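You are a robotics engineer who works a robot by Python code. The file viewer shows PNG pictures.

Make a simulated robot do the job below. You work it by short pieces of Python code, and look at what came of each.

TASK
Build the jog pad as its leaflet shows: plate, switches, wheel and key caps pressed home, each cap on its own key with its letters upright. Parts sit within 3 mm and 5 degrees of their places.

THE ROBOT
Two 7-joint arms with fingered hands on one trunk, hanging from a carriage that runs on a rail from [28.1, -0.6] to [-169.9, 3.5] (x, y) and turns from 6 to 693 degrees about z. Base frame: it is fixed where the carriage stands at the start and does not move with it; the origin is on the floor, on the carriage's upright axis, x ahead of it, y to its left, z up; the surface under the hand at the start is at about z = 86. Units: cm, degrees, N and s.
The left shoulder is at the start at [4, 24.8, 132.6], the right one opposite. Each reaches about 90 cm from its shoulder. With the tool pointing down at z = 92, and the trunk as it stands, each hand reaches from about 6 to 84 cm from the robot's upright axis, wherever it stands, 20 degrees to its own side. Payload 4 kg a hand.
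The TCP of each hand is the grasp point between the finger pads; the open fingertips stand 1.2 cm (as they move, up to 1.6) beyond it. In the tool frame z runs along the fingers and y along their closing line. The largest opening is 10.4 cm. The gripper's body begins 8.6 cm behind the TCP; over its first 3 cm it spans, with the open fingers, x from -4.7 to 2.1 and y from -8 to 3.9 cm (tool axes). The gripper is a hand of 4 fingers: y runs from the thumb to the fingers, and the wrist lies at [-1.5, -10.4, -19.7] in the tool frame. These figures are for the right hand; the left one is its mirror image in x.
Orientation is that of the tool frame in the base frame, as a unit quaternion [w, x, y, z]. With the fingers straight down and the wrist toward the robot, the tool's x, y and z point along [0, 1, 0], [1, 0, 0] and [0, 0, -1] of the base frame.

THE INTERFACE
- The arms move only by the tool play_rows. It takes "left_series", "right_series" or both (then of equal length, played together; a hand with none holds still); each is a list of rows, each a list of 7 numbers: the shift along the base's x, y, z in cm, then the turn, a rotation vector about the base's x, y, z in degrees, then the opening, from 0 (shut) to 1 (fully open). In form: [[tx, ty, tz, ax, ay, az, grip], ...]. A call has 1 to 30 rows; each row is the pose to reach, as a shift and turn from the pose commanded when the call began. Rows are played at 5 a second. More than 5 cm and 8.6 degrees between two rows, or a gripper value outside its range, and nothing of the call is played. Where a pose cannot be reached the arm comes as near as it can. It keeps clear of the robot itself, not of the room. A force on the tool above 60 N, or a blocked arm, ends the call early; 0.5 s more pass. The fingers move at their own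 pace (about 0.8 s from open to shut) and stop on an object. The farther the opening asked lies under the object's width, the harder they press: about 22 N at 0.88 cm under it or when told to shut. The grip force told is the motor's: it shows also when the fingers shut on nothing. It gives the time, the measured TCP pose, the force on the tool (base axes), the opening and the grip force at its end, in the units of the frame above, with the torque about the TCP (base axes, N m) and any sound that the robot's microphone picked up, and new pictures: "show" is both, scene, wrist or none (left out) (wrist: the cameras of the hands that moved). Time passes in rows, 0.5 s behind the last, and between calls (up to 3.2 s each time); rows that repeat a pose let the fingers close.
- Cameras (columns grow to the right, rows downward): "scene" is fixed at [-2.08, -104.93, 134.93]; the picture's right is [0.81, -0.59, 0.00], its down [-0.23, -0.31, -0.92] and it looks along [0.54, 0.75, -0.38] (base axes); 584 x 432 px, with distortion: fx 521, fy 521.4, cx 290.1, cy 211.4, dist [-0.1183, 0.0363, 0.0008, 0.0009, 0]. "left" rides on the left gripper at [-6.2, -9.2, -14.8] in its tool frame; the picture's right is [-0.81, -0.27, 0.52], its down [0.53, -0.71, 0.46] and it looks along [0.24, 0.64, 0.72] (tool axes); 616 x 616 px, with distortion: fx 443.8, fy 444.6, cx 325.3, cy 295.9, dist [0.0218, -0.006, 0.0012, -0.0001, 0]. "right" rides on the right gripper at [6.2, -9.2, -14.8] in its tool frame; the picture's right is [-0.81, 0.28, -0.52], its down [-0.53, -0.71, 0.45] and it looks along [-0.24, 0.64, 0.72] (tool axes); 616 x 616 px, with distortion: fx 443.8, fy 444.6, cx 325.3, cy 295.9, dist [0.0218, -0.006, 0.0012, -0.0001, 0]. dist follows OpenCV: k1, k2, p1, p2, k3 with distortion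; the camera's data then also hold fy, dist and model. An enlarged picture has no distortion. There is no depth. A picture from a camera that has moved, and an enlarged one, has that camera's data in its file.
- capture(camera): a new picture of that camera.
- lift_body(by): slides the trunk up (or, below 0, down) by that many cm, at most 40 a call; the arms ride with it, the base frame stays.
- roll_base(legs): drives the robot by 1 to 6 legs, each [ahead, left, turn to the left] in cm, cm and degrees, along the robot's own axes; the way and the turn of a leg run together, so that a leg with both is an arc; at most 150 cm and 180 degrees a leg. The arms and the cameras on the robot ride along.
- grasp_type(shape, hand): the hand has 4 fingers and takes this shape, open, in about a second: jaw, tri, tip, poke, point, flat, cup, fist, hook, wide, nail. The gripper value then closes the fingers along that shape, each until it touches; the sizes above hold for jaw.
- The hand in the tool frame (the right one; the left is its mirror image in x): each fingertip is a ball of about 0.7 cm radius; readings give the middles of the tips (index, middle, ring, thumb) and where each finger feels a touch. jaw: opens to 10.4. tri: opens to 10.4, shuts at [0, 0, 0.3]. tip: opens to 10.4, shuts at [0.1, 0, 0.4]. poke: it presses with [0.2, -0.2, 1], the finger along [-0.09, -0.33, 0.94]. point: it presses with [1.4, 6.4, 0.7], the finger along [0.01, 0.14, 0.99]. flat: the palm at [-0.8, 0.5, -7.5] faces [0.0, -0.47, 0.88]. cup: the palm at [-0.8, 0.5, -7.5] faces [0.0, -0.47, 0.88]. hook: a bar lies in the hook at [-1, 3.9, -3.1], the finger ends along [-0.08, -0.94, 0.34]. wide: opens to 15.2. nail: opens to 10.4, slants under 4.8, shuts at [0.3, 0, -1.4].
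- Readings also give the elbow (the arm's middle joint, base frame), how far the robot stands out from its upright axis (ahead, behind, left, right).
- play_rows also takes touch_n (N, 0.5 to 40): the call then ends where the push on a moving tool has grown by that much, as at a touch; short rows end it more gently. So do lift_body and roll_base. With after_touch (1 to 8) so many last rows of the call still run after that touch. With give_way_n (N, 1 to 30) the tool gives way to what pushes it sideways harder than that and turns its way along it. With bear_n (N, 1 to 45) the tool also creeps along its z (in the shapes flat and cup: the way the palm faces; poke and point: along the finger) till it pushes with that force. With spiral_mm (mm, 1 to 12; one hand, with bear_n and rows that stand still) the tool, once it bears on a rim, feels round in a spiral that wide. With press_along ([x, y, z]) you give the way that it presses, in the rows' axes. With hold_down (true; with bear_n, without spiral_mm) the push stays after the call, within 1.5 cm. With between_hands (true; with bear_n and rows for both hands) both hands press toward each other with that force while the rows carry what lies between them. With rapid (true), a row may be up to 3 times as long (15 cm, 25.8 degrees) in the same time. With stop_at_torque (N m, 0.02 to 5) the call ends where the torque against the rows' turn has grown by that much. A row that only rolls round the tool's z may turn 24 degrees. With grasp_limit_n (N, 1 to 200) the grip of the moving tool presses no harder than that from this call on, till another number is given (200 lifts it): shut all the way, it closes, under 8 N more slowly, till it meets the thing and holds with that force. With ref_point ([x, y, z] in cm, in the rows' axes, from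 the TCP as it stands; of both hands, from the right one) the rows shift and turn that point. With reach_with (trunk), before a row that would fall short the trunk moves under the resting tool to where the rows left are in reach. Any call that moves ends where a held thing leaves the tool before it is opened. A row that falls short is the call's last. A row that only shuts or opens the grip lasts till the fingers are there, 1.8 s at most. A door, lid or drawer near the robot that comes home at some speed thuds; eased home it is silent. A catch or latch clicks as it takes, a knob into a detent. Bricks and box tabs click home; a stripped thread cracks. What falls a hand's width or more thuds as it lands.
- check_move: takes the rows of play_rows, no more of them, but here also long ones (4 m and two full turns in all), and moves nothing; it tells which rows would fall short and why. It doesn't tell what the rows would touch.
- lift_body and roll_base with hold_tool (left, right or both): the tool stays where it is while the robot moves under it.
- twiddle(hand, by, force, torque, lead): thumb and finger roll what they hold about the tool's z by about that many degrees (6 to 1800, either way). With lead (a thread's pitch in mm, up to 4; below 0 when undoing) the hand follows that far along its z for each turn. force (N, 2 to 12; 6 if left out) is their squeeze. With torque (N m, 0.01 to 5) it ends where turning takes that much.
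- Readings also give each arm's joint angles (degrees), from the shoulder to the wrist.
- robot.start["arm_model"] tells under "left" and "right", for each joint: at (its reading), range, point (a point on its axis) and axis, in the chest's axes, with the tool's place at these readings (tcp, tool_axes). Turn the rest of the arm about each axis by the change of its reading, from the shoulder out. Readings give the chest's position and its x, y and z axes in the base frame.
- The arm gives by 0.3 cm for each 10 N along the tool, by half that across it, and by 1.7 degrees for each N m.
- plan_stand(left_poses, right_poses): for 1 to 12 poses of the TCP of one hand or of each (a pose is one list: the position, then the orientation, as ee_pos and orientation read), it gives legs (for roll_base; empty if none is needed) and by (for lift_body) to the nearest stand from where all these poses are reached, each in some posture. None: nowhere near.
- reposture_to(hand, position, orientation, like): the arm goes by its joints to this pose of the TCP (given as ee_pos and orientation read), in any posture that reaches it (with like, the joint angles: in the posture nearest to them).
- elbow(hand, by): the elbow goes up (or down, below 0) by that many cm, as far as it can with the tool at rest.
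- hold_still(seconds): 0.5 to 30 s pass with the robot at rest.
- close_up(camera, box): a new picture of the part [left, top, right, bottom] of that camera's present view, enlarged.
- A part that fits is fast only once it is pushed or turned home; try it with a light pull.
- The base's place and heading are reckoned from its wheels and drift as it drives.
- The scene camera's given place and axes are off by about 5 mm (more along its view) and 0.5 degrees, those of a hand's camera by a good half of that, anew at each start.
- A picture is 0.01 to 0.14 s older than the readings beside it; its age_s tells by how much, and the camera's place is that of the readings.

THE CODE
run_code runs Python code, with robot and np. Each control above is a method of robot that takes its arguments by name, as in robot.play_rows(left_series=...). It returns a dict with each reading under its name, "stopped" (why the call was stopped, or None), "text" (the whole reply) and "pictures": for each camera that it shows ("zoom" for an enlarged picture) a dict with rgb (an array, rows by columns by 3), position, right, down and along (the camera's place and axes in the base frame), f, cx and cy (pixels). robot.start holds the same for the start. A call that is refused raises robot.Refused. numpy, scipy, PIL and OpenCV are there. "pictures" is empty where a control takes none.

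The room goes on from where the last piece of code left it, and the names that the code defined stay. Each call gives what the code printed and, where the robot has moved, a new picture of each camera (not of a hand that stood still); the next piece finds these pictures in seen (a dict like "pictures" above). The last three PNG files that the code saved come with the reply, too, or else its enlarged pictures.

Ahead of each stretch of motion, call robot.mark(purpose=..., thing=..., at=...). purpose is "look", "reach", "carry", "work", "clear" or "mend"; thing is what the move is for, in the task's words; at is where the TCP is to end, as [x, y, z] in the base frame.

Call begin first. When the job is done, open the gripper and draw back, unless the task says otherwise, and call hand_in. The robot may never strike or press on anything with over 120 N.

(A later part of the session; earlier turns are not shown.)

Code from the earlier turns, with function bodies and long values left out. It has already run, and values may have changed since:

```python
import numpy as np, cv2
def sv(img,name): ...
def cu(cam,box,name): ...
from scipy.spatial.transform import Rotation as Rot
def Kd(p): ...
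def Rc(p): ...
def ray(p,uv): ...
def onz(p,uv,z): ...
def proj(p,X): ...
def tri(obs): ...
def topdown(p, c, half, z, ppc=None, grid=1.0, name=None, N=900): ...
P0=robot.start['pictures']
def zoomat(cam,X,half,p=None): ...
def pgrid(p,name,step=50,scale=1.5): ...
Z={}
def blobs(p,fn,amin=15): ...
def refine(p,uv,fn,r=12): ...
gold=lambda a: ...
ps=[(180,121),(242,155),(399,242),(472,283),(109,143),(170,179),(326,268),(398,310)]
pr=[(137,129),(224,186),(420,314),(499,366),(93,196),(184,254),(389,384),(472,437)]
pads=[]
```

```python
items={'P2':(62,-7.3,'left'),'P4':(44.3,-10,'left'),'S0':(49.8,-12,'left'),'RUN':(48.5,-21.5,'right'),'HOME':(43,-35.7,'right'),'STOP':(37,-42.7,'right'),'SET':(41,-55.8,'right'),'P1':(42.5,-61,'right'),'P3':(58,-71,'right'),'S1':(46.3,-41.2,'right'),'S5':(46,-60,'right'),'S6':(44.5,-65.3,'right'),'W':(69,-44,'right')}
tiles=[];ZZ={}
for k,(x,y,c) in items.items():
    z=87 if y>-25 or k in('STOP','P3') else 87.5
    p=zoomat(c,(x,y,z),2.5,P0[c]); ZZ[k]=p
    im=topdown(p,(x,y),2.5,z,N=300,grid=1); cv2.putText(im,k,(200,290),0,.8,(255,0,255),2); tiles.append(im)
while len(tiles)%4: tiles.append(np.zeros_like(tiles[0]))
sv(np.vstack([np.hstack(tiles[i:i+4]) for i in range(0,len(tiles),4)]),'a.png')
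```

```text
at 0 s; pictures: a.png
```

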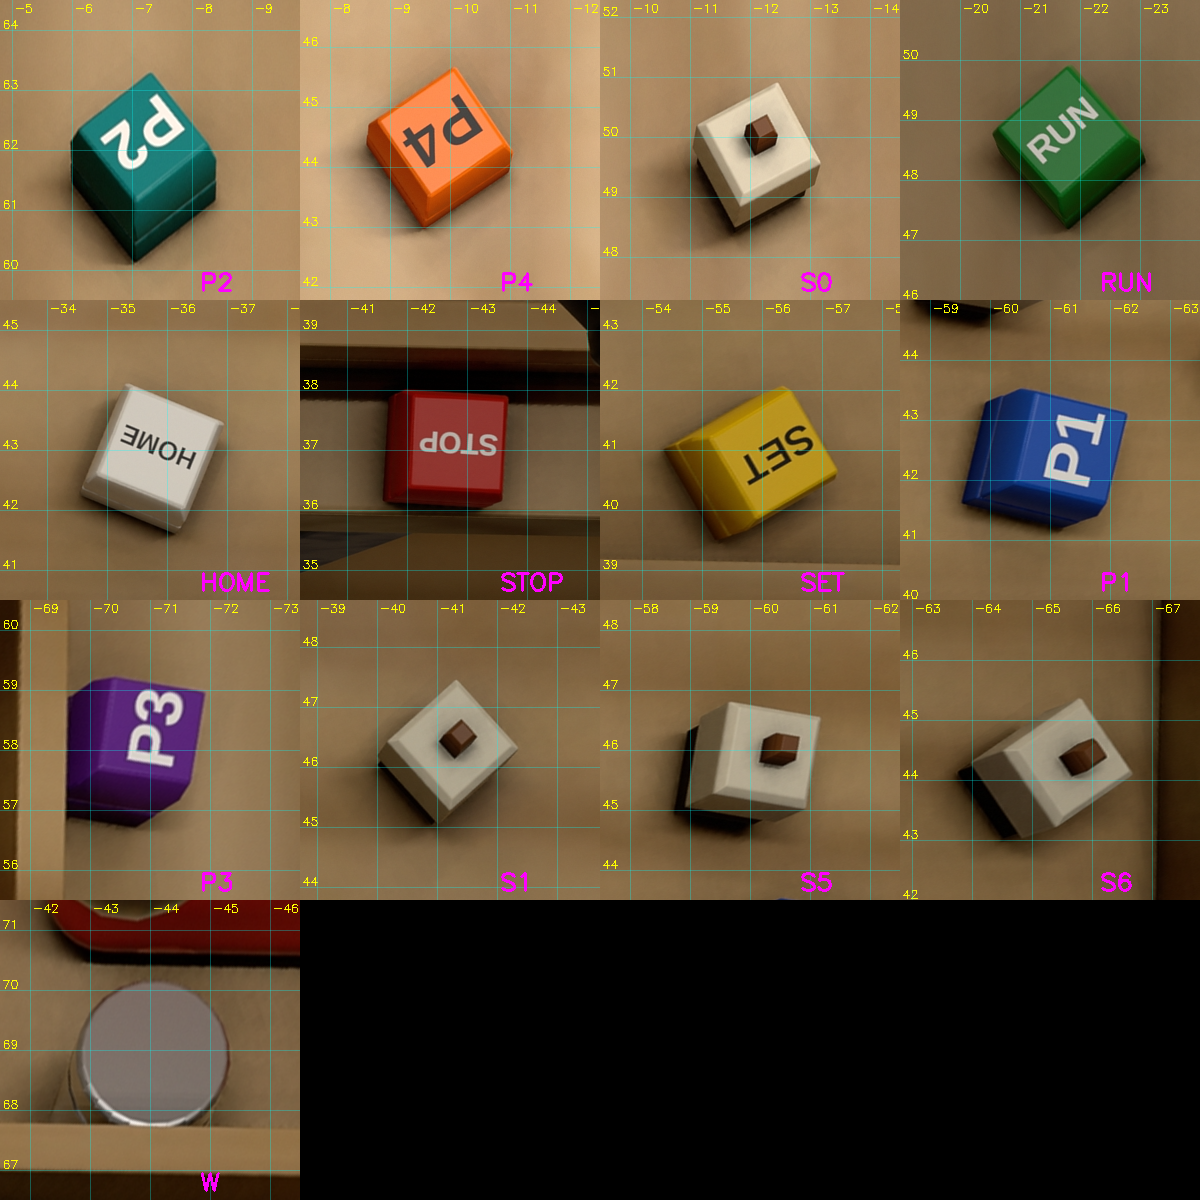

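```python
AM=robot.start['arm_model']
def rodr(a,t):
    K=np.array([[0,-a[2],a[1]],[a[2],0,-a[0]],[-a[1],a[0],0]]); return np.eye(3)+np.sin(t)*K+(1-np.cos(t))*K@K
class Arm:
    def __init__(s,h):
        m=AM[h]; s.at=np.radians(m['at']); s.rng=np.radians(m['range']); s.pt=np.array(m['point']); s.ax=np.array(m['axis']); s.ax/=np.linalg.norm(s.ax,axis=1,keepdims=True)
        s.tcp=np.array(m['tcp']); s.R0=np.array(m['tool_axes']).T
    def fk(s,q):
        R=np.eye(3);t=np.zeros(3);P=[];A=[]
        for i in range(7):
            P.append(R@s.pt[i]+t);A.append(R@s.ax[i])
            Ri=rodr(s.ax[i],q[i]-s.at[i]); t=t+R@(s.pt[i]-Ri@s.pt[i]); R=R@Ri
        return R@s.tcp+t,R@s.R0,np.array(P),np.array(A)
    def ik(s,p,R,q0,it=60,mg=np.radians(3)):
        q=q0.copy();lo=s.rng[:,0]+mg;hi=s.rng[:,1]-mg
        for k in range(it):
            pp,RR,P,A=s.fk(q); e=np.r_[(p-pp)/20,Rot.from_matrix(R@RR.T).as_rotvec()]
            if np.linalg.norm(e)<2e-3: return q,True
            J=np.vstack([np.cross(A,pp-P).T/20,A.T]); free=np.ones(7,bool)
            for _ in range(3):
                Jf=J*free; dq=Jf.T@np.linalg.solve(Jf@Jf.T+.003*np.eye(6),e)
                bad=((q<=lo+1e-6)&(dq<0))|((q>=hi-1e-6)&(dq>0))
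                if not (bad&free).any(): break
                free&=~bad
            dq*=min(1,.4/max(1e-9,np.abs(dq).max())); q=np.clip(q+dq,lo,hi)
        return q,False
ARM={h:Arm(h) for h in('left','right')}
def Ryaw(psi):
    a=np.radians(psi); y=np.array([np.cos(a),np.sin(a),0]); z=np.array([0,0,-1.]); return np.c_[np.cross(y,z),y,z]
def Rz(d): return Rot.from_euler('z',d,degrees=True).as_matrix()
def quat(R):
    q=Rot.from_matrix(R).as_quat(); return [float(q[3]),float(q[0]),float(q[1]),float(q[2])]
def Rq(q): return Rot.from_quat([q[1],q[2],q[3],q[0]]).as_matrix()
rng=np.random.default_rng(0)
def reach(h,stand,p,psi,n=6):
    bx,hd,cz=stand; Rb=Rz(hd); pc=Rb.T@(np.array(p,float)-[bx,0,cz]); R=Rb.T@Ryaw(psi); a=ARM[h]
    for k in range(n):
        q0=a.at if k==0 else rng.uniform(a.rng[:,0],a.rng[:,1])
        q,ok=a.ik(pc,R,q0,it=40)
        if ok: return q
    return None
import time
t=time.time()
psis=range(-180,180,30)
print('psi',list(psis))
for stand in [(0,0,132.6),(12,-20,132.6),(15,-30,140),(20,-35,125)]:
    print(stand)
    for h in('right','left'):
        for nm,p in [('case',(51,1.6,88.5)),('board',(62,-37,88)),('P3',(58,-71,87)),('STOP',(37,-43,87))]:
            print('  ',h,nm.ljust(6),''.join('#' if reach(h,stand,p,s,4) is not None else '.' for s in psis))
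print(time.time()-t)
```

```text
psi [-180, -150, -120, -90, -60, -30, 0, 30, 60, 90, 120, 150]
(0, 0, 132.6)
   right case   .....####.##
   right board  ..####.##...
   right P3     ....##......
   right STOP   ##.#########
   left case   #########.#.
   left board  ............
   left P3     ............
   left STOP   ............
(12, -20, 132.6)
   right case   ....#######.
   right board  ..#.####....
   right P3     ...####.....
   right STOP   #.#.########
   left case   #########.##
   left board  ...###......
   left P3     ............
   left STOP   ...#........
(15, -30, 140)
   right case   ....#######.
   right board  ...######...
   right P3     ............
   right STOP   .#.#####.###
   left case   ###########.
   left board  ...####.....
   left P3     ............
   left STOP   ..###.......
(20, -35, 125)
   right case   .....#.##.##
   right board  ...#######.#
   right P3     ...####.....
   right STOP   ..##########
   left case   ##......####
   left board  .#######....
   left P3     ............
   left STOP   .####.......
33.666818380355835
at 0 s; pictures: none, as the robot has not moved
```

```python
def rodv(a,t):
    t=np.asarray(t)[...,None,None]; K=np.array([[0,-a[2],a[1]],[a[2],0,-a[0]],[-a[1],a[0],0]]); return np.eye(3)+np.sin(t)*K+(1-np.cos(t))*(K@K)
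class SRS:
    def __init__(s,h):
        a=ARM[h]; s.a=a; s.p0,s.R0,P,A=a.fk(np.zeros(7)); s.P=P; s.A=A; s.S=P[1]; s.W=P[5]; s.E=P[3]
        s.wt=s.R0.T@(s.W-s.p0)
        s.q4=np.radians(np.linspace(2,144,300)); s.w4=(rodv(A[3],s.q4)@(s.W-s.E))+s.E-s.S; s.d=np.linalg.norm(s.w4,axis=1)
        i=s.d.argmax(); s.q4=s.q4[i:]; s.d=s.d[i:]
    def dec(s,R,a1,a2,a3):
        # R=rot(a1,t1)rot(a2,t2)rot(a3,t3), a2 perpendicular to a1,a3
        v=R@a3; c=np.clip(v@a1,-1,1); n=np.cross(a2,a3); ph=np.arctan2(a1@n,a1@a3); out=[]
        for sg in(1,-1):
            t2=ph+sg*np.arccos(c); u=rodv(a2,t2)@a3
            up=u-np.outer(u@a1,a1); vp=v-np.outer(v@a1,a1)
            t1=np.arctan2(np.cross(up,vp)@a1,(up*vp).sum(1))
            R3=np.swapaxes(rodv(a1,t1)@rodv(a2,t2),1,2)@R; x=R3@a2
            t3=np.arctan2(np.cross(a2,x)@a3,x@a2)
            out.append((np.c_[t1,t2,t3]+np.pi)%(2*np.pi)-np.pi)
        return out
    def solve(s,p,R,n=72):
        W=p+R@s.wt; v=W-s.S; d=np.linalg.norm(v)
        if d>s.d[0]-.3 or d<s.d[-1]: return np.zeros((0,7)),np.zeros((0,3)),np.zeros(0)
        q4=np.interp(-d,-s.d,s.q4); R4=rodr(s.A[3],q4); w=R4@(s.W-s.E)+s.E-s.S
        u=v/d; w/=np.linalg.norm(w); ax=np.cross(w,u); Ra=rodr(ax/np.linalg.norm(ax),np.arccos(np.clip(w@u,-1,1)))
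        Rs=rodv(u,np.linspace(0,2*np.pi,n,endpoint=False))@Ra
        E=Rs@(s.E-s.S)+s.S
        Rw=np.swapaxes(Rs@R4,1,2)@(R@s.R0.T)
        Q=[];EE=[]
        for a in s.dec(Rs,*s.A[:3]):
            for b in s.dec(Rw,*s.A[4:]): Q.append(np.c_[a,np.full(n,q4),b]); EE.append(E)
        Q=np.vstack(Q);EE=np.vstack(EE); mg=np.degrees(np.minimum(Q-s.a.rng[:,0],s.a.rng[:,1]-Q).min(1))
        ok=(mg>0)&(np.hypot(EE[:,0],EE[:,1])>20)
        return Q[ok],EE[ok],mg[ok]
SR={h:SRS(h) for h in ARM}
print(SR['right'].d[[0,-1]],SR['right'].wt)
def sol(h,stand,p,psi):
    bx,hd,cz=stand; Rb=Rz(hd); return SR[h].solve(Rb.T@(np.array(p,float)-[bx,0,cz]),Rb.T@Ryaw(psi))
Q,E,m=sol('right',(0,0,132.66),(40.1,-34.5,115.9),0); i=np.abs(np.degrees(Q)-AM['right']['at']).sum(1).argmin(); print(np.degrees(Q[i]))
psis=list(range(-180,180,15))
def line(h,stand,p):
    o=''
    for s in psis:
        Q,E,m=sol(h,stand,p,s)
        a=m[Q[:,5]<0].max(initial=0); b=m[Q[:,5]>0].max(initial=0)
        o+= ('#' if a>4 and b>4 else 'n' if a>4 else 'p' if b>4 else '.')
    return o
pts=[('caseN',(44,1.6,88.5)),('caseF',(58.7,1.6,88.5)),('board',(62,-37,88)),('plate',(62,-57,88)),('S8',(69,-57,87)),('P3',(58,-71,87)),('STOP',(37,-43,87))]
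print(' '*15+''.join('|' if s%90==0 else ' ' for s in psis))
for stand in [(20,0,132.6),(27,0,132.6),(27,0,143),(27,-20,135),(27,-20,143),(27,15,140)]:
    print(stand)
    for nm,p in pts: print('   right',nm.ljust(5),line('right',stand,p),'  left',line('left',stand,p))
```

```text
[67.871 26.863] [ -1.495 -10.44  -19.723]
[ 13.661 128.267 -20.158 141.629  76.131 -33.803  60.242]
               |     |     |     |     
(20, 0, 132.6)
   right caseN ########p######nn#######   left ########nnn#############
   right caseF #####ppp################   left ##########n######ppp####
   right board ##pp######nn############   left ........................
   right plate ########################   left ........................
   right S8    .#################......   left ........................
   right P3    .###############........   left ........................
   right STOP  #######...##############   left ........................
(27, 0, 132.6)
   right caseN ###############nnn######   left #######nnn##############
   right caseF #######pp#####nn########   left #########nn#####pp######
   right board ###pp####nnn############   left ........................
   right plate ########################   left ........................
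   right S8    ########################   left ........................
   right P3    ##################....##   left ........................
   right STOP  ####......##############   left ........................
(27, 0, 143)
   right caseN ###############nnn######   left ########nn##############
   right caseF ######p#######nn########   left #########nn######pp#####
   right board ##########nn############   left ........................
   right plate ########nn##############   left ........................
   right S8    .########n########......   left ........................
   right P3    .##############.........   left ........................
   right STOP  ########################   left ........................
(27, -20, 135)
   right caseN ######..######nnn#######   left #######..###############
   right caseF ###....#######n#########   left ########nnn#############
   right board ##pp######nn############   left ....#######.............
   right plate ########################   left ........................
   right S8    ..###############.......   left ........................
   right P3    ..#############.........   left ........................
   right STOP  ########nn##############   left ........................
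(27, -20, 143)
   right caseN ######pp######nnn#######   left ########################
   right caseF #.....########nn########   left ########nnn#############
   right board ##########nn############   left .....#####..............
   right plate .########n########......   left ........................
   right S8    ....###########.........   left ........................
   right P3    ...###########..........   left ........................
   right STOP  ########################   left ........................
(27, 15, 140)
   right caseN ################nn######   left ########nnn#############
   right caseF ##############nnn#######   left #########nnn######pp####
   right board #########nnn############   left ........................
   right plate ########nn##############   left ........................
   right S8    ########nn##############   left ........................
   right P3    ################.......#   left ........................
   right STOP  #####nnnpp###.##########   left ........................
at 0 s; pictures: none, as the robot has not moved
```

```python
from scipy.spatial import cKDTree
def sweep(h,stand,p,q0,psi0,mm=6,step=5,lim=260):
    # widest continuous psi range from (q0,psi0), any swivel
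    res=[]
    for sg in(1,-1):
        cur=None; last=None
        for k in range(0,lim//step+1):
            s=psi0+sg*k*step; Q,E,m=sol(h,stand,p,s); Q=Q[m>mm]
            if not len(Q): break
            if cur is None:
                d=np.abs(Q-q0).sum(1); seed=np.zeros(len(Q),bool); seed[d.argmin()]=True
            else: seed=cKDTree(cur).query(Q,p=np.inf)[0]<.3
            if not seed.any(): break
            T=cKDTree(Q)
            while True:
                new=cKDTree(Q[seed]).query(Q,p=np.inf)[0]<.25
                if new.sum()==seed.sum(): break
                seed=new
            cur=Q[seed]; last=s
        res.append(last)
    return res[::-1]
qr=ARM['right'].at
for stand in [(20,0,136),(24,0,140),(27,0,140),(27,0,146),(27,10,142)]:
    print(stand,[(nm,sweep('right',stand,p,qr,0)) for nm,p in pts])
r=robot.check_move(right_series=[[22,-2,-25,0,0,0,1],[11,36,-25,0,0,-90,1]]); print(r)
```

```text
(20, 0, 136) [('caseN', [-50, 260]), ('caseF', [-70, 245]), ('board', [-130, 200]), ('plate', [-220, 145]), ('S8', [-160, 70]), ('P3', [-165, 40]), ('STOP', [-45, 35])]
(24, 0, 140) [('caseN', [-60, 260]), ('caseF', [-70, 250]), ('board', [-135, 205]), ('plate', [0, 0]), ('S8', [-170, 75]), ('P3', [-20, 40]), ('STOP', [-15, 255])]
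(27, 0, 140) [('caseN', [-65, 260]), ('caseF', [-60, 260]), ('board', [-125, 210]), ('plate', [-235, 0]), ('S8', [-190, 95]), ('P3', [-15, 45]), ('STOP', [-15, 145])]
(27, 0, 146) [('caseN', [-70, 260]), ('caseF', [-75, 250]), ('board', [-160, 260]), ('plate', [-220, 5]), ('S8', [-160, 65]), ('P3', [-160, 20]), ('STOP', [-170, 15])]
(27, 10, 142) [('caseN', [-70, 260]), ('caseF', [-60, 260]), ('board', [-130, 260]), ('plate', [-25, 260]), ('S8', [-215, 110]), ('P3', [-45, 40]), ('STOP', [-50, 0])]
{'stopped': None, 'text': 'right hand would fall short: row 2 (row 2: the arm would meet the other arm; short by 15.0 cm and 34.0 degrees; the last pose is in reach with the trunk moved by -5.0 cm; with reach_with the robot looks for a place from which the rows are in reach)\nright fingertips at the last pose, as now bent (base frame): [[51.7, -4.4, 90.6], [50.0, -4.5, 90.5], [48.3, -4.5, 90.9], [51.1, 7.3, 90.7]]', 'right hand would fall short': 'row 2 (row 2: the arm would meet the other arm; short by 15.0 cm and 34.0 degrees; the last pose is in reach with the trunk moved by -5.0 cm; with reach_with the robot looks for a place from which the rows are in reach)', 'right fingertips at the last pose, as now bent (base frame)': [[51.7, -4.4, 90.6], [50.0, -4.5, 90.5], [48.3, -4.5, 90.9], [51.1, 7.3, 90.7]], 'pictures': {}}
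at 0 s; pictures: scene
```

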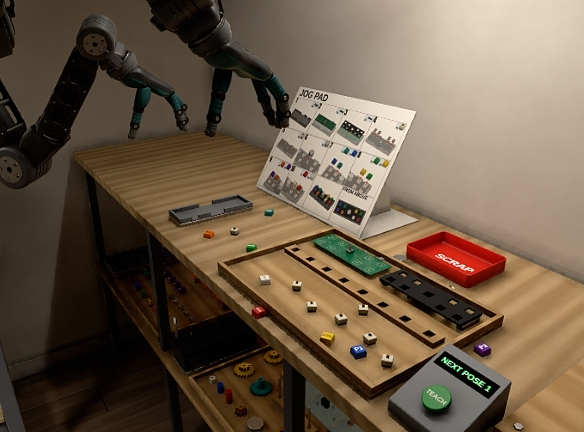

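```python
S=robot.start
def emu(stand,seq,left=(30,45,115,0),p0=None,psi0=0,verbose=False):
    bx,hd,cz=stand; Rb=Rz(hd)
    p0=np.array(S['right_ee_pos']); l0=np.array(S['left_ee_pos'])
    rows=[[0,0,0,0,0,0,.5]]
    for x,y,z,ps in seq:
        pc=Rb.T@(np.array([x,y,z],float)-[bx,0,cz])+[0,0,132.66]
        rows.append([*(pc-p0),0,0,ps-hd,.5])
    L=[[*(np.array(left[:3])-l0),0,0,left[3],1]]*len(rows)
    r=robot.check_move(right_series=[[float(v) for v in a] for a in rows],left_series=[[float(v) for v in a] for a in L])
    t=r['text'].split('\n'); t=[a for a in t if 'fingertips' not in a]
    return ' | '.join(t)[:300]
def pp(a,psa,b,psb,h=7):
    return [(a[0],a[1],a[2]+h,psa),(*a,psa),(a[0],a[1],a[2]+h,psa),((a[0]+b[0])/2,(a[1]+b[1])/2,a[2]+h,(psa+psb)/2),(b[0],b[1],b[2]+h,psb),(*b,psb),(b[0],b[1],b[2]+h,psb)]
C=(51.3,1.6,88)
tests={'board0':pp((61.8,-37,88),0,C,-90),'board180':[(52,-36,105,90)]+pp((61.8,-37,88),178,C,88),
 'plate0':pp((61.8,-57,88),0,C,88),'plate180':[(52,-46,105,90)]+pp((61.8,-57,88),178,C,88),
 'S8':pp((69,-57,87.3),90,(44,3,88.5),88),'W':pp((69,-44,87.3),90,(51,1.6,89.5),88),
 'P1':pp((42.3,-61,87.7),-13,(58.7,0,89),178),'P3':pp((58,-70.5,87.2),-9,(58.7,3.2,89),178),'STOP':pp((37,-42.5,87.2),88,(44,3.2,89),178),
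 'SET':pp((41,-56,87.7),-58,(47.3,0,89),-2),'RUN':pp((48.5,-21.7,87.2),132,(44,0,89),-2)}
for stand in [(18,0,136),(25,0,140)]:
    print(stand)
    for k,s in tests.items(): print('  ',k,emu(stand,s))
```

```text
(18, 0, 136)
   board0 left hand would fall short: row 1, 2, 3, 4, 5, 6, 7, 8 (row 1: joint 4, 6 at its end (1 is at the shoulder); short by 37.3 cm and 0.0 degrees; another posture of the arm reaches the last pose; with reach_with the robot looks for a place from which the rows are in reach) | right hand would fall short
   board180 left hand would fall short: row 1, 2, 3, 4, 5, 6, 7, 8, 9 (row 1: joint 4, 6 at its end (1 is at the shoulder); short by 37.3 cm and 0.0 degrees; another posture of the arm reaches the last pose; with reach_with the robot looks for a place from which the rows are in reach)
   plate0 left hand would fall short: row 1, 2, 3, 4, 5, 6, 7, 8 (row 1: joint 4, 6 at its end (1 is at the shoulder); short by 37.3 cm and 0.0 degrees; another posture of the arm reaches the last pose; with reach_with the robot looks for a place from which the rows are in reach)
   plate180 left hand would fall short: row 1, 2, 3, 4, 5, 6, 7, 8, 9 (row 1: joint 4, 6 at its end (1 is at the shoulder); short by 37.3 cm and 0.0 degrees; another posture of the arm reaches the last pose; with reach_with the robot looks for a place from which the rows are in reach) | right hand would fall sh
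   S8 left hand would fall short: row 1, 2, 3, 4, 5, 6, 7, 8 (row 1: joint 4, 6 at its end (1 is at the shoulder); short by 37.3 cm and 0.0 degrees; another posture of the arm reaches the last pose; with reach_with the robot looks for a place from which the rows are in reach) | right hand would fall short
   W left hand would fall short: row 1, 2, 3, 4, 5, 6, 7, 8 (row 1: joint 4, 6 at its end (1 is at the shoulder); short by 37.3 cm and 0.0 degrees; another posture of the arm reaches the last pose; with reach_with the robot looks for a place from which the rows are in reach)
   P1 left hand would fall short: row 1, 2, 3, 4, 5, 6, 7, 8 (row 1: joint 4, 6 at its end (1 is at the shoulder); short by 37.3 cm and 0.0 degrees; another posture of the arm reaches the last pose; with reach_with the robot looks for a place from which the rows are in reach)
   P3 left hand would fall short: row 1, 2, 3, 4, 5, 6, 7, 8 (row 1: joint 4, 6 at its end (1 is at the shoulder); short by 37.3 cm and 0.0 degrees; another posture of the arm reaches the last pose; with reach_with the robot looks for a place from which the rows are in reach)
   STOP left hand would fall short: row 1, 2, 3, 4, 5, 6, 7, 8 (row 1: joint 4, 6 at its end (1 is at the shoulder); short by 37.3 cm and 0.0 degrees; another posture of the arm reaches the last pose; with reach_with the robot looks for a place from which the rows are in reach)
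   SET left hand would fall short: row 1, 2, 3, 4, 5, 6, 7, 8 (row 1: joint 4, 6 at its end (1 is at the shoulder); short by 37.3 cm and 0.0 degrees; another posture of the arm reaches the last pose; with reach_with the robot looks for a place from which the rows are in reach) | right hand would fall short
   RUN left hand would fall short: row 1, 2, 3, 4, 5, 6, 7, 8 (row 1: joint 4, 6 at its end (1 is at the shoulder); short by 37.3 cm and 0.0 degrees; another posture of the arm reaches the last pose; with reach_with the robot looks for a place from which the rows are in reach)
(25, 0, 140)
   board0 left hand would fall short: row 1, 2, 3, 4, 5, 6, 7, 8 (row 1: joint 4, 6 at its end (1 is at the shoulder); short by 37.3 cm and 0.0 degrees; another posture of the arm reaches the last pose; with reach_with the robot looks for a place from which the rows are in reach) | right hand would fall short
   board180 left hand would fall short: row 1, 2, 3, 4, 5, 6, 7, 8, 9 (row 1: joint 4, 6 at its end (1 is at the shoulder); short by 37.3 cm and 0.0 degrees; another posture of the arm reaches the last pose; with reach_with the robot looks for a place from which the rows are in reach)
   plate0 left hand would fall short: row 1, 2, 3, 4, 5, 6, 7, 8 (row 1: joint 4, 6 at its end (1 is at the shoulder); short by 37.3 cm and 0.0 degrees; another posture of the arm reaches the last pose; with reach_with the robot looks for a place from which the rows are in reach)
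   plate180 left hand would fall short: row 1, 2, 3, 4, 5, 6, 7, 8, 9 (row 1: joint 4, 6 at its end (1 is at the shoulder); short by 37.3 cm and 0.0 degrees; another posture of the arm reaches the last pose; with reach_with the robot looks for a place from which the rows are in reach) | right hand would fall sh
   S8 left hand would fall short: row 1, 2, 3, 4, 5, 6, 7, 8 (row 1: joint 4, 6 at its end (1 is at the shoulder); short by 37.3 cm and 0.0 degrees; another posture of the arm reaches the last pose; with reach_with the robot looks for a place from which the rows are in reach)
   W left hand would fall short: row 1, 2, 3, 4, 5, 6, 7, 8 (row 1: joint 4, 6 at its end (1 is at the shoulder); short by 37.3 cm and 0.0 degrees; another posture of the arm reaches the last pose; with reach_with the robot looks for a place from which the rows are in reach)
   P1 left hand would fall short: row 1, 2, 3, 4, 5, 6, 7, 8 (row 1: joint 4, 6 at its end (1 is at the shoulder); short by 37.3 cm and 0.0 degrees; another posture of the arm reaches the last pose; with reach_with the robot looks for a place from which the rows are in reach)
   P3 left hand would fall short: row 1, 2, 3, 4, 5, 6, 7, 8 (row 1: joint 4, 6 at its end (1 is at the shoulder); short by 37.3 cm and 0.0 degrees; another posture of the arm reaches the last pose; with reach_with the robot looks for a place from which the rows are in reach)
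   STOP left hand would fall short: row 1, 2, 3, 4, 5, 6, 7, 8 (row 1: joint 4, 6 at its end (1 is at the shoulder); short by 37.3 cm and 0.0 degrees; another posture of the arm reaches the last pose; with reach_with the robot looks for a place from which the rows are in reach) | right hand would fall short
   SET left hand would fall short: row 1, 2, 3, 4, 5, 6, 7, 8 (row 1: joint 4, 6 at its end (1 is at the shoulder); short by 37.3 cm and 0.0 degrees; another posture of the arm reaches the last pose; with reach_with the robot looks for a place from which the rows are in reach) | right hand would fall short
   RUN left hand would fall short: row 1, 2, 3, 4, 5, 6, 7, 8 (row 1: joint 4, 6 at its end (1 is at the shoulder); short by 37.3 cm and 0.0 degrees; another posture of the arm reaches the last pose; with reach_with the robot looks for a place from which the rows are in reach)
at 0 s; pictures: scene
```

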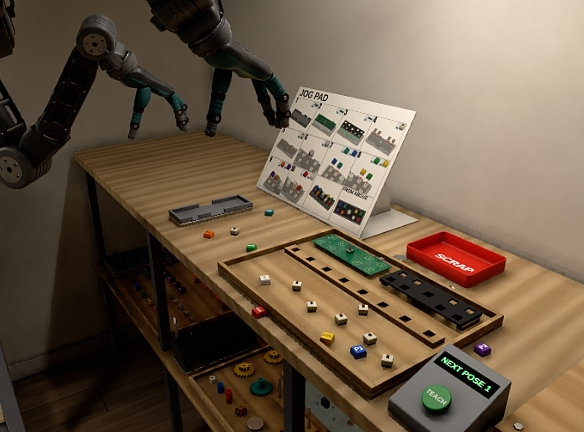

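```python
l0=np.array(S['left_ee_pos'])
def short(r,h): return r.get(h+' hand would fall short','ok')
for tgt in [(48,24,103,-70),(45,25,105,-60),(50,26,103,-90)]:
  for st in [(0,132.66),(20,138),(25,140)]:
    p=np.array(tgt[:3])-[st[0],0,st[1]-132.66]
    r=robot.check_move(left_series=[[*map(float,p-l0),0,0,tgt[3],1]]); print(tgt,st,short(r,'left')[:150])
```

```text
(48, 24, 103, -70) (0, 132.66) ok
(48, 24, 103, -70) (20, 138) row 1 (row 1: joint 4 at its end (1 is at the shoulder); short by 20.7 cm and 49.0 degrees; another posture of the arm reaches the last pose; with rea
(48, 24, 103, -70) (25, 140) row 1 (row 1: joint 4 at its end (1 is at the shoulder); short by 24.3 cm and 52.0 degrees; the last pose is in reach with the trunk moved by 5.0 cm; 
(45, 25, 105, -60) (0, 132.66) ok
(45, 25, 105, -60) (20, 138) row 1 (row 1: joint 4 at its end (1 is at the shoulder); short by 23.1 cm and 44.0 degrees; the last pose is in reach with the trunk moved by 5.0 cm; 
(45, 25, 105, -60) (25, 140) row 1 (row 1: joint 4 at its end (1 is at the shoulder); short by 26.4 cm and 46.0 degrees; the last pose is in reach with the trunk moved by 10.0 cm;
(50, 26, 103, -90) (0, 132.66) ok
(50, 26, 103, -90) (20, 138) row 1 (row 1: joint 4 at its end (1 is at the shoulder); short by 20.4 cm and 59.0 degrees; another posture of the arm reaches the last pose; with rea
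(50, 26, 103, -90) (25, 140) row 1 (row 1: joint 4 at its end (1 is at the shoulder); short by 24.5 cm and 65.0 degrees; another posture of the arm reaches the last pose; with rea
at 0 s; pictures: scene
```

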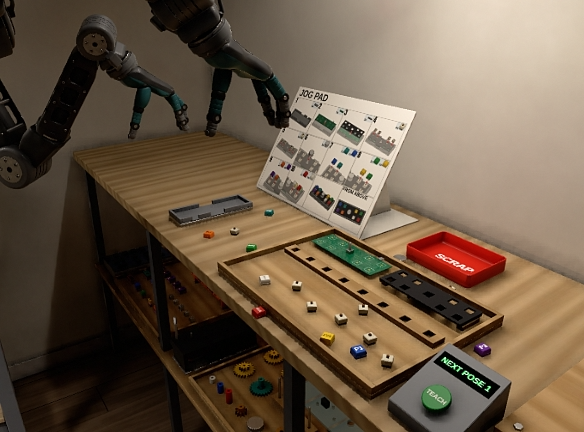

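```python
def emu(stand,seq,left=(40,30,98,-70)):
    bx,hd,cz=stand; Rb=Rz(hd)
    p0=np.array(S['right_ee_pos']); l0=np.array(S['left_ee_pos'])
    rows=[[0,0,0,0,0,0,.5]]
    for x,y,z,ps in seq:
        pc=Rb.T@(np.array([x,y,z],float)-[bx,0,cz])+[0,0,132.66]
        rows.append([*(pc-p0),0,0,ps-hd,.5])
    L=[[*(np.array(left[:3])-l0),0,0,left[3],1]]*len(rows)
    r=robot.check_move(right_series=[[float(v) for v in a] for a in rows],left_series=[[float(v) for v in a] for a in L])
    return short(r,'right').replace('(1 is at the shoulder)','')[:130]+(' LEFT!' if short(r,'left')!='ok' else '')
t=time.time()
for stand in [(18,0,136),(22,0,133),(25,0,140),(25,10,138),(22,-12,136)]:
    print(stand)
    for k,s in tests.items():
        o=emu(stand,s)
        if o!='ok': print('  ',k,o)
print(time.time()-t)
```

```text
(18, 0, 136)
   board0 row 6, 7, 8 (row 6: joint 6, 7 at its end ; short by 6.7 cm and 16.0 degrees; the last pose is in reach with the trunk moved by 15
   plate180 row 3, 4, 5 (row 3: joint 7 at its end ; short by 1.8 cm and 8.0 degrees; another posture of the arm reaches the last pose; with r
   S8 row 2, 3, 4 (row 2: the arm is stretched; short by 0.4 cm and 1.0 degrees; another posture of the arm reaches the last pose; with 
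   SET row 2, 5, 6, 7, 8 (row 2: joint 4 at its end ; short by 32.3 cm and 51.0 degrees; the last pose is in reach with the trunk moved b
(22, 0, 133)
   board0 row 6, 7, 8 (row 6: the arm would meet the robot's body; short by 10.8 cm and 24.0 degrees; the last pose is in reach with the tru
   plate180 row 3, 4, 5 (row 3: joint 7 at its end ; short by 0.8 cm and 4.0 degrees; another posture of the arm reaches the last pose; with r
   SET row 2, 3, 4, 5, 6, 7, 8 (row 2: joint 4 at its end ; short by 33.6 cm and 53.0 degrees; another posture of the arm reaches the las
   RUN row 5, 6, 7, 8 (row 5: joint 4 at its end ; short by 0.9 cm and 6.0 degrees; the last pose is in reach with the trunk moved by 5.0
(25, 0, 140)
   board0 row 6, 7, 8 (row 6: the arm would meet the robot's body; short by 6.9 cm and 16.0 degrees; the last pose is in reach with the trun
   plate180 row 3, 4, 5 (row 3: joint 7 at its end ; short by 1.0 cm and 4.0 degrees; another posture of the arm reaches the last pose; with r
   P3 row 6, 7, 8 (row 6: joint 1, 2 at its end ; short by 28.0 cm and 71.0 degrees; the last pose is in reach with the trunk moved by 5
   SET row 2, 3, 4, 5, 6, 7, 8 (row 2: joint 4 at its end ; short by 39.6 cm and 54.0 degrees; another posture of the arm reaches the las
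(25, 10, 138)
   board0 row 6, 7, 8 (row 6: joint 6, 7 at its end ; short by 13.5 cm and 30.0 degrees; the last pose is in reach with the trunk moved by 1
   plate180 row 3, 4, 5 (row 3: joint 7 at its end ; short by 0.7 cm and 4.0 degrees; another posture of the arm reaches the last pose; with r
   P1 row 2, 3 (row 2: joint 4 at its end ; short by 48.0 cm and 22.0 degrees; the last pose is in reach with the trunk moved by 5.0 cm;
   STOP row 2 (row 2: joint 4 at its end ; short by 42.4 cm and 72.0 degrees; the last pose is in reach with the trunk moved by 10.0 cm; w
   SET row 2, 3, 4, 5, 6, 7, 8 (row 2: joint 4 at its end ; short by 46.7 cm and 64.0 degrees; another posture of the arm reaches the las
   RUN row 5, 6 (row 5: joint 4 at its end ; short by 1.4 cm and 8.0 degrees; another posture of the arm reaches the last pose; with reac
(22, -12, 136)
   board0 row 6, 7, 8 (row 6: joint 6, 7 at its end ; short by 6.1 cm and 14.0 degrees; the last pose is in reach with the trunk moved by 15
   plate180 row 3, 4, 5 (row 3: joint 7 at its end ; short by 2.0 cm and 10.0 degrees; the last pose is in reach with the trunk moved by 10.0 
   S8 row 2, 3, 4 (row 2: the arm is stretched; short by 0.9 cm and 3.0 degrees; another posture of the arm reaches the last pose; with 
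   SET row 5, 6, 7 (row 5: joint 4 at its end ; short by 11.8 cm and 11.0 degrees; the last pose is in reach with the trunk moved by 5.0 
42.086031436920166
at 0 s; pictures: scene
```

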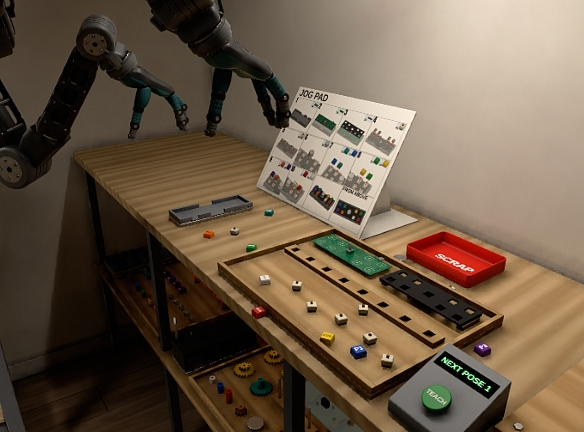

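```python
def bright(im,g=.45,s=1.6):
    a=(255*(im/255.)**g).astype(np.uint8); return cv2.resize(a,None,fx=s,fy=s,interpolation=cv2.INTER_CUBIC)
p=robot.close_up(camera='scene',box=[375,258,472,330])['pictures']['zoom']; sv(bright(p['rgb']),'a.png')
p=robot.close_up(camera='scene',box=[315,95,412,167])['pictures']['zoom']; sv(bright(p['rgb'][40:300,60:400],.6,3),'b.png')
tests['S8n']=pp((69,-57,87.3),-90,(44,3,88.5),-2)
tests['Wn']=pp((69,-44,87.3),-90,(51,1.6,89.5),-2)
tests['SETb']=pp((41,-56,87.7),122,(47.3,0,89),178)
tests['RUNb']=pp((48.5,-21.7,87.2),-48,(44,0,89),178)
tests['HOME']=pp((43,-35.7,87.7),68,(47.3,3.2,89),178)
tests['P2']=pp((62,-7.3,87.2),-50,(55.3,0,89),-2)
tests['P4']=pp((44.3,-10,87.2),-55,(55.3,3.2,89),-2)
for stand in [(20,0,143),(24,0,144),(16,0,140),(27,0,146)]:
    print(stand)
    for k,s in tests.items():
        o=emu(stand,s)
        if o!='ok': print('  ',k,o)
```

```text
(20, 0, 143)
   board0 row 6, 7, 8 (row 6: the arm would meet the robot's body; short by 5.7 cm and 14.0 degrees; the last pose is in reach with the trun
   plate180 row 3, 4, 5 (row 3: joint 7 at its end ; short by 2.2 cm and 11.0 degrees; another posture of the arm reaches the last pose; with 
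   S8 row 2, 3, 4 (row 2: the arm is stretched; short by 1.5 cm and 3.0 degrees; another posture of the arm reaches the last pose; with 
   P1 row 3 (row 3: joint 2, 3 at its end ; short by 0.7 cm and 0.0 degrees; the last pose is in reach with the trunk moved by 5.0 cm; w
   SET row 2 (row 2: joint 4 at its end ; short by 38.0 cm and 52.0 degrees; another posture of the arm reaches the last pose; with reach
   RUNb row 2, 3, 4, 5 (row 2: joint 4 at its end ; short by 34.0 cm and 45.0 degrees; the last pose is in reach with the trunk moved by 5
   P2 row 2, 3, 4, 5, 6, 7, 8 (row 2: joint 4 at its end ; short by 35.1 cm and 42.0 degrees; another posture of the arm reaches the las
   P4 row 2, 3, 4, 5, 6, 7, 8 (row 2: joint 4 at its end ; short by 41.4 cm and 53.0 degrees; another posture of the arm reaches the las
(24, 0, 144)
   board0 row 6, 7, 8 (row 6: the arm would meet the robot's body; short by 4.9 cm and 12.0 degrees; the last pose is in reach with the trun
   plate180 row 3, 4, 5 (row 3: joint 7 at its end ; short by 1.7 cm and 8.0 degrees; another posture of the arm reaches the last pose; with r
   S8 row 3, 4 (row 3: the arm is stretched; short by 5.4 cm and 0.0 degrees; another posture of the arm reaches the last pose; with rea
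   P1 row 3 (row 3: joint 2, 3 at its end ; short by 1.0 cm and 0.0 degrees; the last pose is in reach with the trunk moved by 5.0 cm; w
   SET row 2, 3 (row 2: joint 4 at its end ; short by 41.8 cm and 53.0 degrees; another posture of the arm reaches the last pose; with re
   RUNb row 2, 3, 4, 5, 6 (row 2: joint 4 at its end ; short by 36.4 cm and 45.0 degrees; another posture of the arm reaches the last pose
   HOME row 2 (row 2: joint 4 at its end ; short by 32.8 cm and 57.0 degrees; another posture of the arm reaches the last pose; with reach
   P2 row 2, 3, 4, 5, 6, 7, 8 (row 2: joint 4 at its end ; short by 39.3 cm and 45.0 degrees; another posture of the arm reaches the las
   P4 row 2, 3, 4, 5, 6, 7, 8 (row 2: joint 4 at its end ; short by 43.9 cm and 53.0 degrees; another posture of the arm reaches the las
(16, 0, 140)
   board0 row 6, 7, 8 (row 6: joint 6, 7 at its end ; short by 3.9 cm and 9.0 degrees; the last pose is in reach with the trunk moved by 10.
   plate180 row 3, 4, 5 (row 3: joint 7 at its end ; short by 2.7 cm and 14.0 degrees; another posture of the arm reaches the last pose; with 
   S8 row 2, 3, 4 (row 2: the arm is stretched; short by 2.9 cm and 6.0 degrees; another posture of the arm reaches the last pose; with 
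   SET row 2 (row 2: joint 4 at its end ; short by 32.7 cm and 49.0 degrees; another posture of the arm reaches the last pose; with reach
   RUNb row 2, 3, 4, 5, 6, 7, 8 (row 2: joint 4 at its end ; short by 30.1 cm and 44.0 degrees; the last pose is in reach with the trunk m
   P4 row 2, 3, 4, 5, 6, 7, 8 (row 2: joint 4 at its end ; short by 37.7 cm and 52.0 degrees; the last pose is in reach with the trunk m
(27, 0, 146)
   board0 row 6, 7, 8 (row 6: the arm would meet the robot's body; short by 3.7 cm and 9.0 degrees; the last pose is in reach with the trunk
   plate180 row 3, 4, 5 (row 3: joint 7 at its end ; short by 1.4 cm and 7.0 degrees; another posture of the arm reaches the last pose; with r
   S8 row 3 (row 3: the arm is stretched; short by 3.7 cm and 0.0 degrees; another posture of the arm reaches the last pose; with reach_
   P1 row 2 (row 2: joint 4 at its end ; short by 42.1 cm and 11.0 degrees; another posture of the arm reaches the last pose; with reach
   STOP row 2 (row 2: joint 4 at its end ; short by 41.6 cm and 78.0 degrees; another posture of the arm reaches the last pose; with reach
   SET row 2, 3, 4, 5, 6, 7, 8 (row 2: joint 4 at its end ; short by 44.8 cm and 54.0 degrees; another posture of the arm reaches the las
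   RUNb row 2, 3, 4, 5, 6 (row 2: joint 4 at its end ; short by 39.5 cm and 46.0 degrees; another posture of the arm reaches the last pose
   HOME row 2 (row 2: joint 4 at its end ; short by 37.5 cm and 60.0 degrees; another posture of the arm reaches the last pose; with reach
   P2 row 2, 3, 4, 5, 6, 7, 8 (row 2: joint 4 at its end ; short by 41.6 cm and 46.0 degrees; another posture of the arm reaches the las
   P4 row 2, 3, 4, 5, 6, 7, 8 (row 2: joint 4 at its end ; short by 46.7 cm and 53.0 degrees; another posture of the arm reaches the las
at 0 s; pictures: scene, a.png, b.png
```

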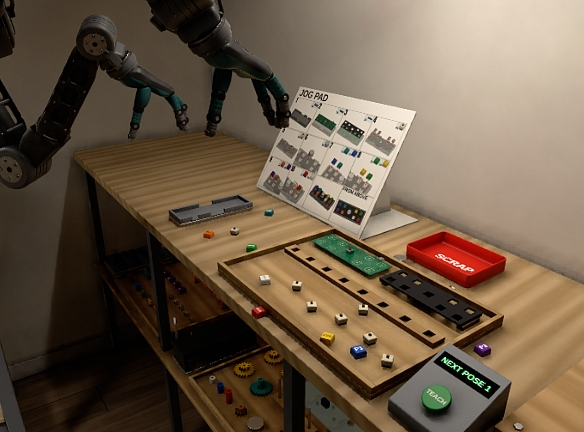

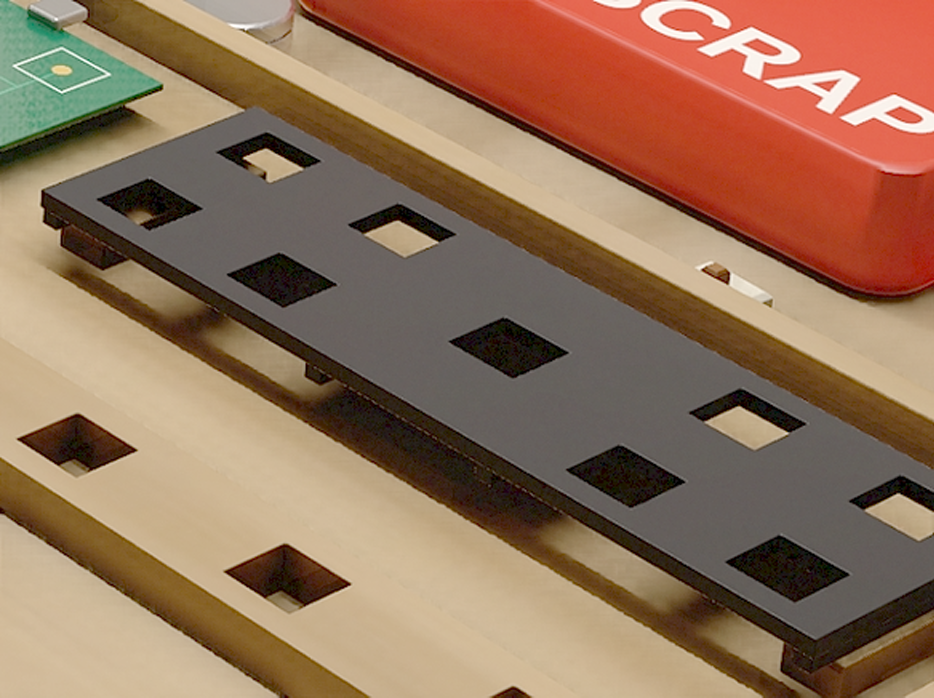

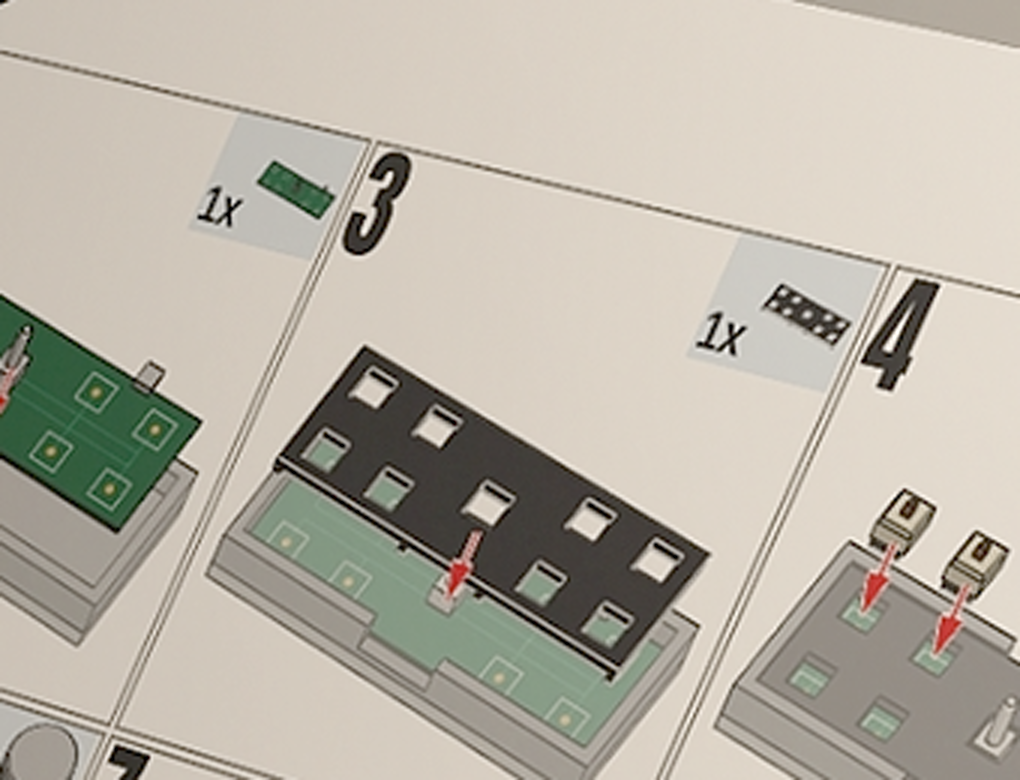

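```python
pre=[(58,-30,100,60),(51,1.6,96,88)]
def pp2(a,psa,b,psb,h=7):
    return pre+[((a[0]+51)/2,a[1]/2,96,(88+psa)/2)]+pp(a,psa,b,psb,h)
T2={'plate0':pp2((61.8,-57,88),0,C,88),
 'S8':pp2((69,-57,87.3),90,(44,3,88.5),88),'S8n':pp2((69,-57,87.3),-90,(44,3,88.5),-2),'W':pp2((69,-44,87.3),90,(51,1.6,89.5),88),
 'P1':pp2((42.3,-61,87.7),-13,(58.7,0,89),178),'P3':pp2((58,-70.5,87.2),-9,(58.7,3.2,89),178),'STOP':pp2((37,-42.5,87.2),88,(44,3.2,89),178),
 'SET':pp2((41,-56,87.7),-58,(47.3,0,89),-2),'SETb':pp2((41,-56,87.7),122,(47.3,0,89),178),'RUN':pp2((48.5,-21.7,87.2),132,(44,0,89),-2),'RUNb':pp2((48.5,-21.7,87.2),-48,(44,0,89),178),
 'HOME':pp2((43,-35.7,87.7),68,(47.3,3.2,89),178),'P2':pp2((62,-7.3,87.2),-50,(55.3,0,89),-2),'P2b':pp2((62,-7.3,87.2),130,(55.3,0,89),178),'P4':pp2((44.3,-10,87.2),-55,(55.3,3.2,89),-2),'P4b':pp2((44.3,-10,87.2),125,(55.3,3.2,89),178),
 'board180':[(60,-36,105,90)]+pp((61.8,-37,88),178.5,C,88)}
for stand in [(20,0,132.66),(20,0,138),(20,0,143),(24,0,138)]:
    print(stand)
    for k,s in T2.items():
        o=emu(stand,s)
        if o!='ok': print('  ',k,o)
```

```text
(20, 0, 132.66)
   S8 row 6 (row 6: the arm is stretched; short by 1.0 cm and 0.0 degrees; another posture of the arm reaches the last pose; with reach_
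   P1 row 4, 5 (row 4: joint 4 at its end ; short by 14.6 cm and 23.0 degrees; the last pose is in reach with the trunk moved by -5.0 cm
   SET row 4, 5, 6, 7, 8, 9, 10 (row 4: joint 4 at its end ; short by 17.3 cm and 42.0 degrees; the last pose is in reach with the trunk 
   RUN row 9, 10 (row 9: joint 4 at its end ; short by 10.8 cm and 65.0 degrees; another posture of the arm reaches the last pose; with r
   RUNb row 4, 5, 6, 8, 9, 10, 11 (row 4: joint 4 at its end ; short by 3.0 cm and 15.0 degrees; the last pose is in reach with the trunk 
(20, 0, 138)
   S8 row 6, 7 (row 6: the arm is stretched; short by 5.9 cm and 0.0 degrees; another posture of the arm reaches the last pose; with rea
   SET row 4, 8, 9 (row 4: joint 4 at its end ; short by 4.5 cm and 11.0 degrees; the last pose is in reach with the trunk moved by 5.0 c
(20, 0, 143)
   S8 row 5, 6, 7 (row 5: the arm is stretched; short by 2.0 cm and 0.0 degrees; another posture of the arm reaches the last pose; with 
   P3 row 5, 6, 7, 8, 9, 10, 11 (row 5: joint 1 at its end ; short by 1.0 cm and 1.0 degrees; the last pose is in reach with the trunk m
(24, 0, 138)
   P3 row 9, 10, 11 (row 9: joint 1, 2 at its end ; short by 24.2 cm and 62.0 degrees; the last pose is in reach with the trunk moved by
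   SET row 4, 5, 8, 9, 10, 11 (row 4: joint 4 at its end ; short by 14.3 cm and 34.0 degrees; another posture of the arm reaches the last
   RUNb row 8 (row 8: joint 4 at its end ; short by 7.4 cm and 76.0 degrees; the last pose is in reach with the trunk moved by 10.0 cm; wi
at 0 s; pictures: scene
```

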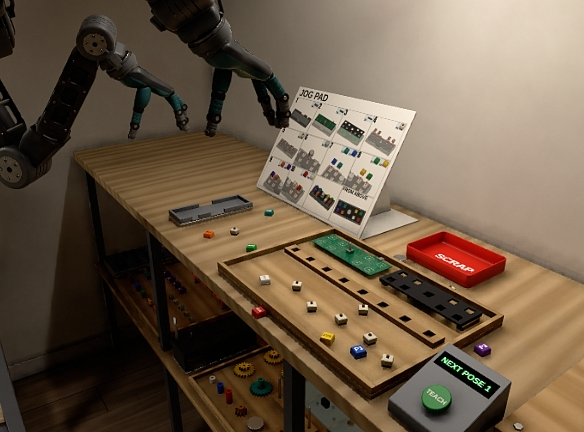

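```python
CAM0={'left':(np.array([-6.2,-9.2,-14.8]),np.array([[-0.81,-0.27,0.52],[0.53,-0.71,0.46],[0.24,0.64,0.72]])),'right':(np.array([6.2,-9.2,-14.8]),np.array([[-0.81,0.28,-0.52],[-0.53,-0.71,0.45],[-0.24,0.64,0.72]]))}
for h in CAM0:
    Rt=Rq(S[h+'_orientation']); print(h,Rt.T@(P0[h]['position']-S[h+'_ee_pos']),Rc(P0[h])@Rt)
def fake(h,p,R):
    t,M=CAM0[h]; M=M@R.T
    return dict(position=np.array(p)+R@t,right=M[0],down=M[1],along=M[2],f=443.8,fy=444.6,cx=325.3,cy=295.9)
for tgt in [(52,27,98,-80),(55,27,98,-90),(50,28,96,-70),(55,25,96,-80),(58,27,97,-90)]:
    p=np.array(tgt[:3])-[20,0,5.3]
    r=robot.check_move(left_series=[[*map(float,p-l0),0,0,tgt[3],1]])
    f=fake('left',tgt[:3],Ryaw(tgt[3]))
    print(tgt,short(r,'left')[:60],f['position'],proj(f,[[42,1.6,87],[51,1.6,87],[61,1.6,87]]).round().tolist())
print('leaflet TR',tri([(P0['scene'],(416,111)),(P0['right'],(396,39))]),'TL',tri([(P0['scene'],(299,87)),(P0['left'],(106,68))]),'BR',tri([(P0['scene'],(359,239)),(P0['right'],(251,250))]))
print('teach',tri([(P0['scene'],(445,345)),(P0['right'],(498,541))]),tri([(P0['scene'],(511,381)),(P0['right'],(558,576))]))
```

```text
left [ -6.041  -9.481 -14.708] [[-0.81  -0.273  0.519]
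 [ 0.532 -0.713  0.456]
 [ 0.246  0.646  0.723]]
right [  5.968  -9.133 -14.883] [[-0.81   0.274 -0.518]
 [-0.532 -0.714  0.455]
 [-0.246  0.644  0.724]]
(52, 27, 98, -80) ok [ 44.297  34.984 112.8  ] [[455.0, 112.0], [363.0, 166.0], [275.0, 216.0]]
(55, 27, 98, -90) ok [ 48.8  36.2 112.8] [[432.0, 111.0], [348.0, 171.0], [265.0, 232.0]]
(50, 28, 96, -70) row 1 (row 1: joint 4 at its end (1 is at the shoulder); sho [ 41.027  34.525 110.8  ] [[480.0, 81.0], [377.0, 130.0], [284.0, 173.0]]
(55, 25, 96, -80) ok [ 47.297  32.984 110.8  ] [[493.0, 85.0], [387.0, 146.0], [290.0, 203.0]]
(58, 27, 97, -90) ok [ 51.8  36.2 111.8] [[458.0, 79.0], [370.0, 144.0], [283.0, 208.0]]
leaflet TR (array([ 83.958, -31.68 , 112.416]), [0.046, 0.046]) TL (array([ 84.175,  10.327, 112.096]), [0.28, 0.28]) BR (array([ 69.638, -31.473,  86.374]), [0.338, 0.338])
teach (array([ 48.845, -70.916,  91.65 ]), [0.433, 0.433]) (array([ 49.04 , -80.818,  91.74 ]), [0.116, 0.116])
at 0 s; pictures: scene
```

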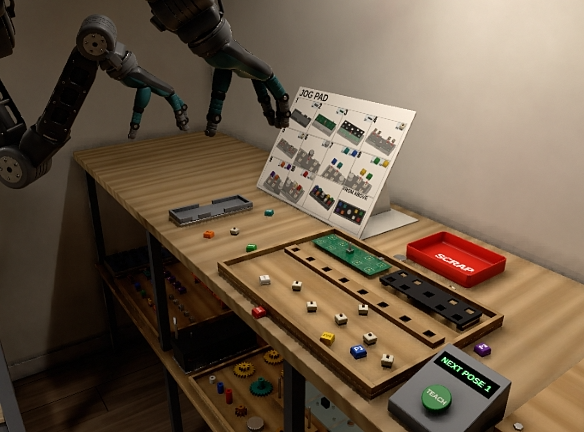

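```python
robot.mark(purpose='reach',thing='board',at=[60,-35,121])
r=robot.roll_base(legs=[[20,0,0]]); print(r['text'])
r=robot.lift_body(by=5.3); print(r['text'])
```

```text
time: 1.9
left_ee_pos: [59.09, -1.8, 108.96]
left_orientation: [0.0, 0.708, 0.706, -0.001]
left_contact_force: [0.0, 0.2, -0.3]
left_moment: [0.0, 0.0, 0.0]
left_width: 10.37
left_gripper_force: 0.1
left_shape: jaw
left_fingertips: [[-0.54, 5.79, 0.32], [1.11, 5.93, 0.43], [2.78, 5.97, 0.02], [0.05, -5.91, 0.22]]
left_joint angles: [13.2, -8.5, -45.1, 128.7, -24.8, -114.7, 30.1]
left_elbow: [33.69, 17.45, 102.27]
right_ee_pos: [60.28, -35.22, 115.9]
right_orientation: [0.0, 0.706, 0.708, 0.0]
right_contact_force: [1.1, -0.2, 0.2]
right_moment: [-0.01, 0.03, 0.0]
right_width: 10.38
right_gripper_force: 0.0
right_shape: jaw
right_fingertips: [[0.64, 5.83, 0.33], [-1.06, 5.89, 0.4], [-2.8, 5.96, 0.01], [-0.03, -5.87, 0.24]]
right_joint angles: [14.8, 126.5, -20.7, 141.5, 76.2, -35.4, 59.1]
right_elbow: [22.42, -51.98, 151.18]
trunk travel left (down, up): [-44.8, 31.5]
robot x, y, heading: [19.94, -0.35, -0.2]
stands out: [47.8, 9.4, 31.2, 59.8]
chest position: [20.22, -0.39, 132.71]
chest axes: [[1.0, -0.0013, 0.0002], [0.0013, 1.0, -0.0001], [-0.0002, 0.0001, 1.0]]
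time: 3.1
left_ee_pos: [59.12, -1.79, 114.28]
left_orientation: [0.0, 0.708, 0.706, -0.001]
left_contact_force: [0.2, -0.3, 0.3]
left_moment: [0.04, 0.0, -0.01]
left_width: 10.37
left_gripper_force: 0.0
left_shape: jaw
left_fingertips: [[-0.54, 5.79, 0.32], [1.11, 5.93, 0.43], [2.78, 5.97, 0.02], [0.05, -5.91, 0.22]]
left_joint angles: [13.6, -8.7, -45.1, 128.7, -24.8, -115.2, 29.9]
left_elbow: [33.85, 17.31, 107.32]
right_ee_pos: [60.34, -35.23, 121.2]
right_orientation: [-0.001, 0.706, 0.708, 0.001]
right_contact_force: [-0.2, 0.6, -0.1]
right_moment: [0.0, 0.01, -0.01]
right_width: 10.38
right_gripper_force: 0.0
right_shape: jaw
right_fingertips: [[0.64, 5.83, 0.33], [-1.06, 5.89, 0.4], [-2.8, 5.96, 0.01], [-0.03, -5.87, 0.24]]
right_joint angles: [15.1, 126.8, -20.5, 141.4, 77.1, -35.4, 58.6]
right_elbow: [22.3, -52.09, 156.26]
trunk travel left (down, up): [-50.1, 26.2]
robot x, y, heading: [20.24, -0.89, -0.2]
stands out: [47.8, 9.4, 31.3, 59.7]
chest position: [20.28, -0.45, 137.66]
chest axes: [[1.0, -0.0014, 0.0], [0.0014, 1.0, 0.0], [0.0, 0.0, 1.0]]
at 3 s; pictures: scene, right, left
```

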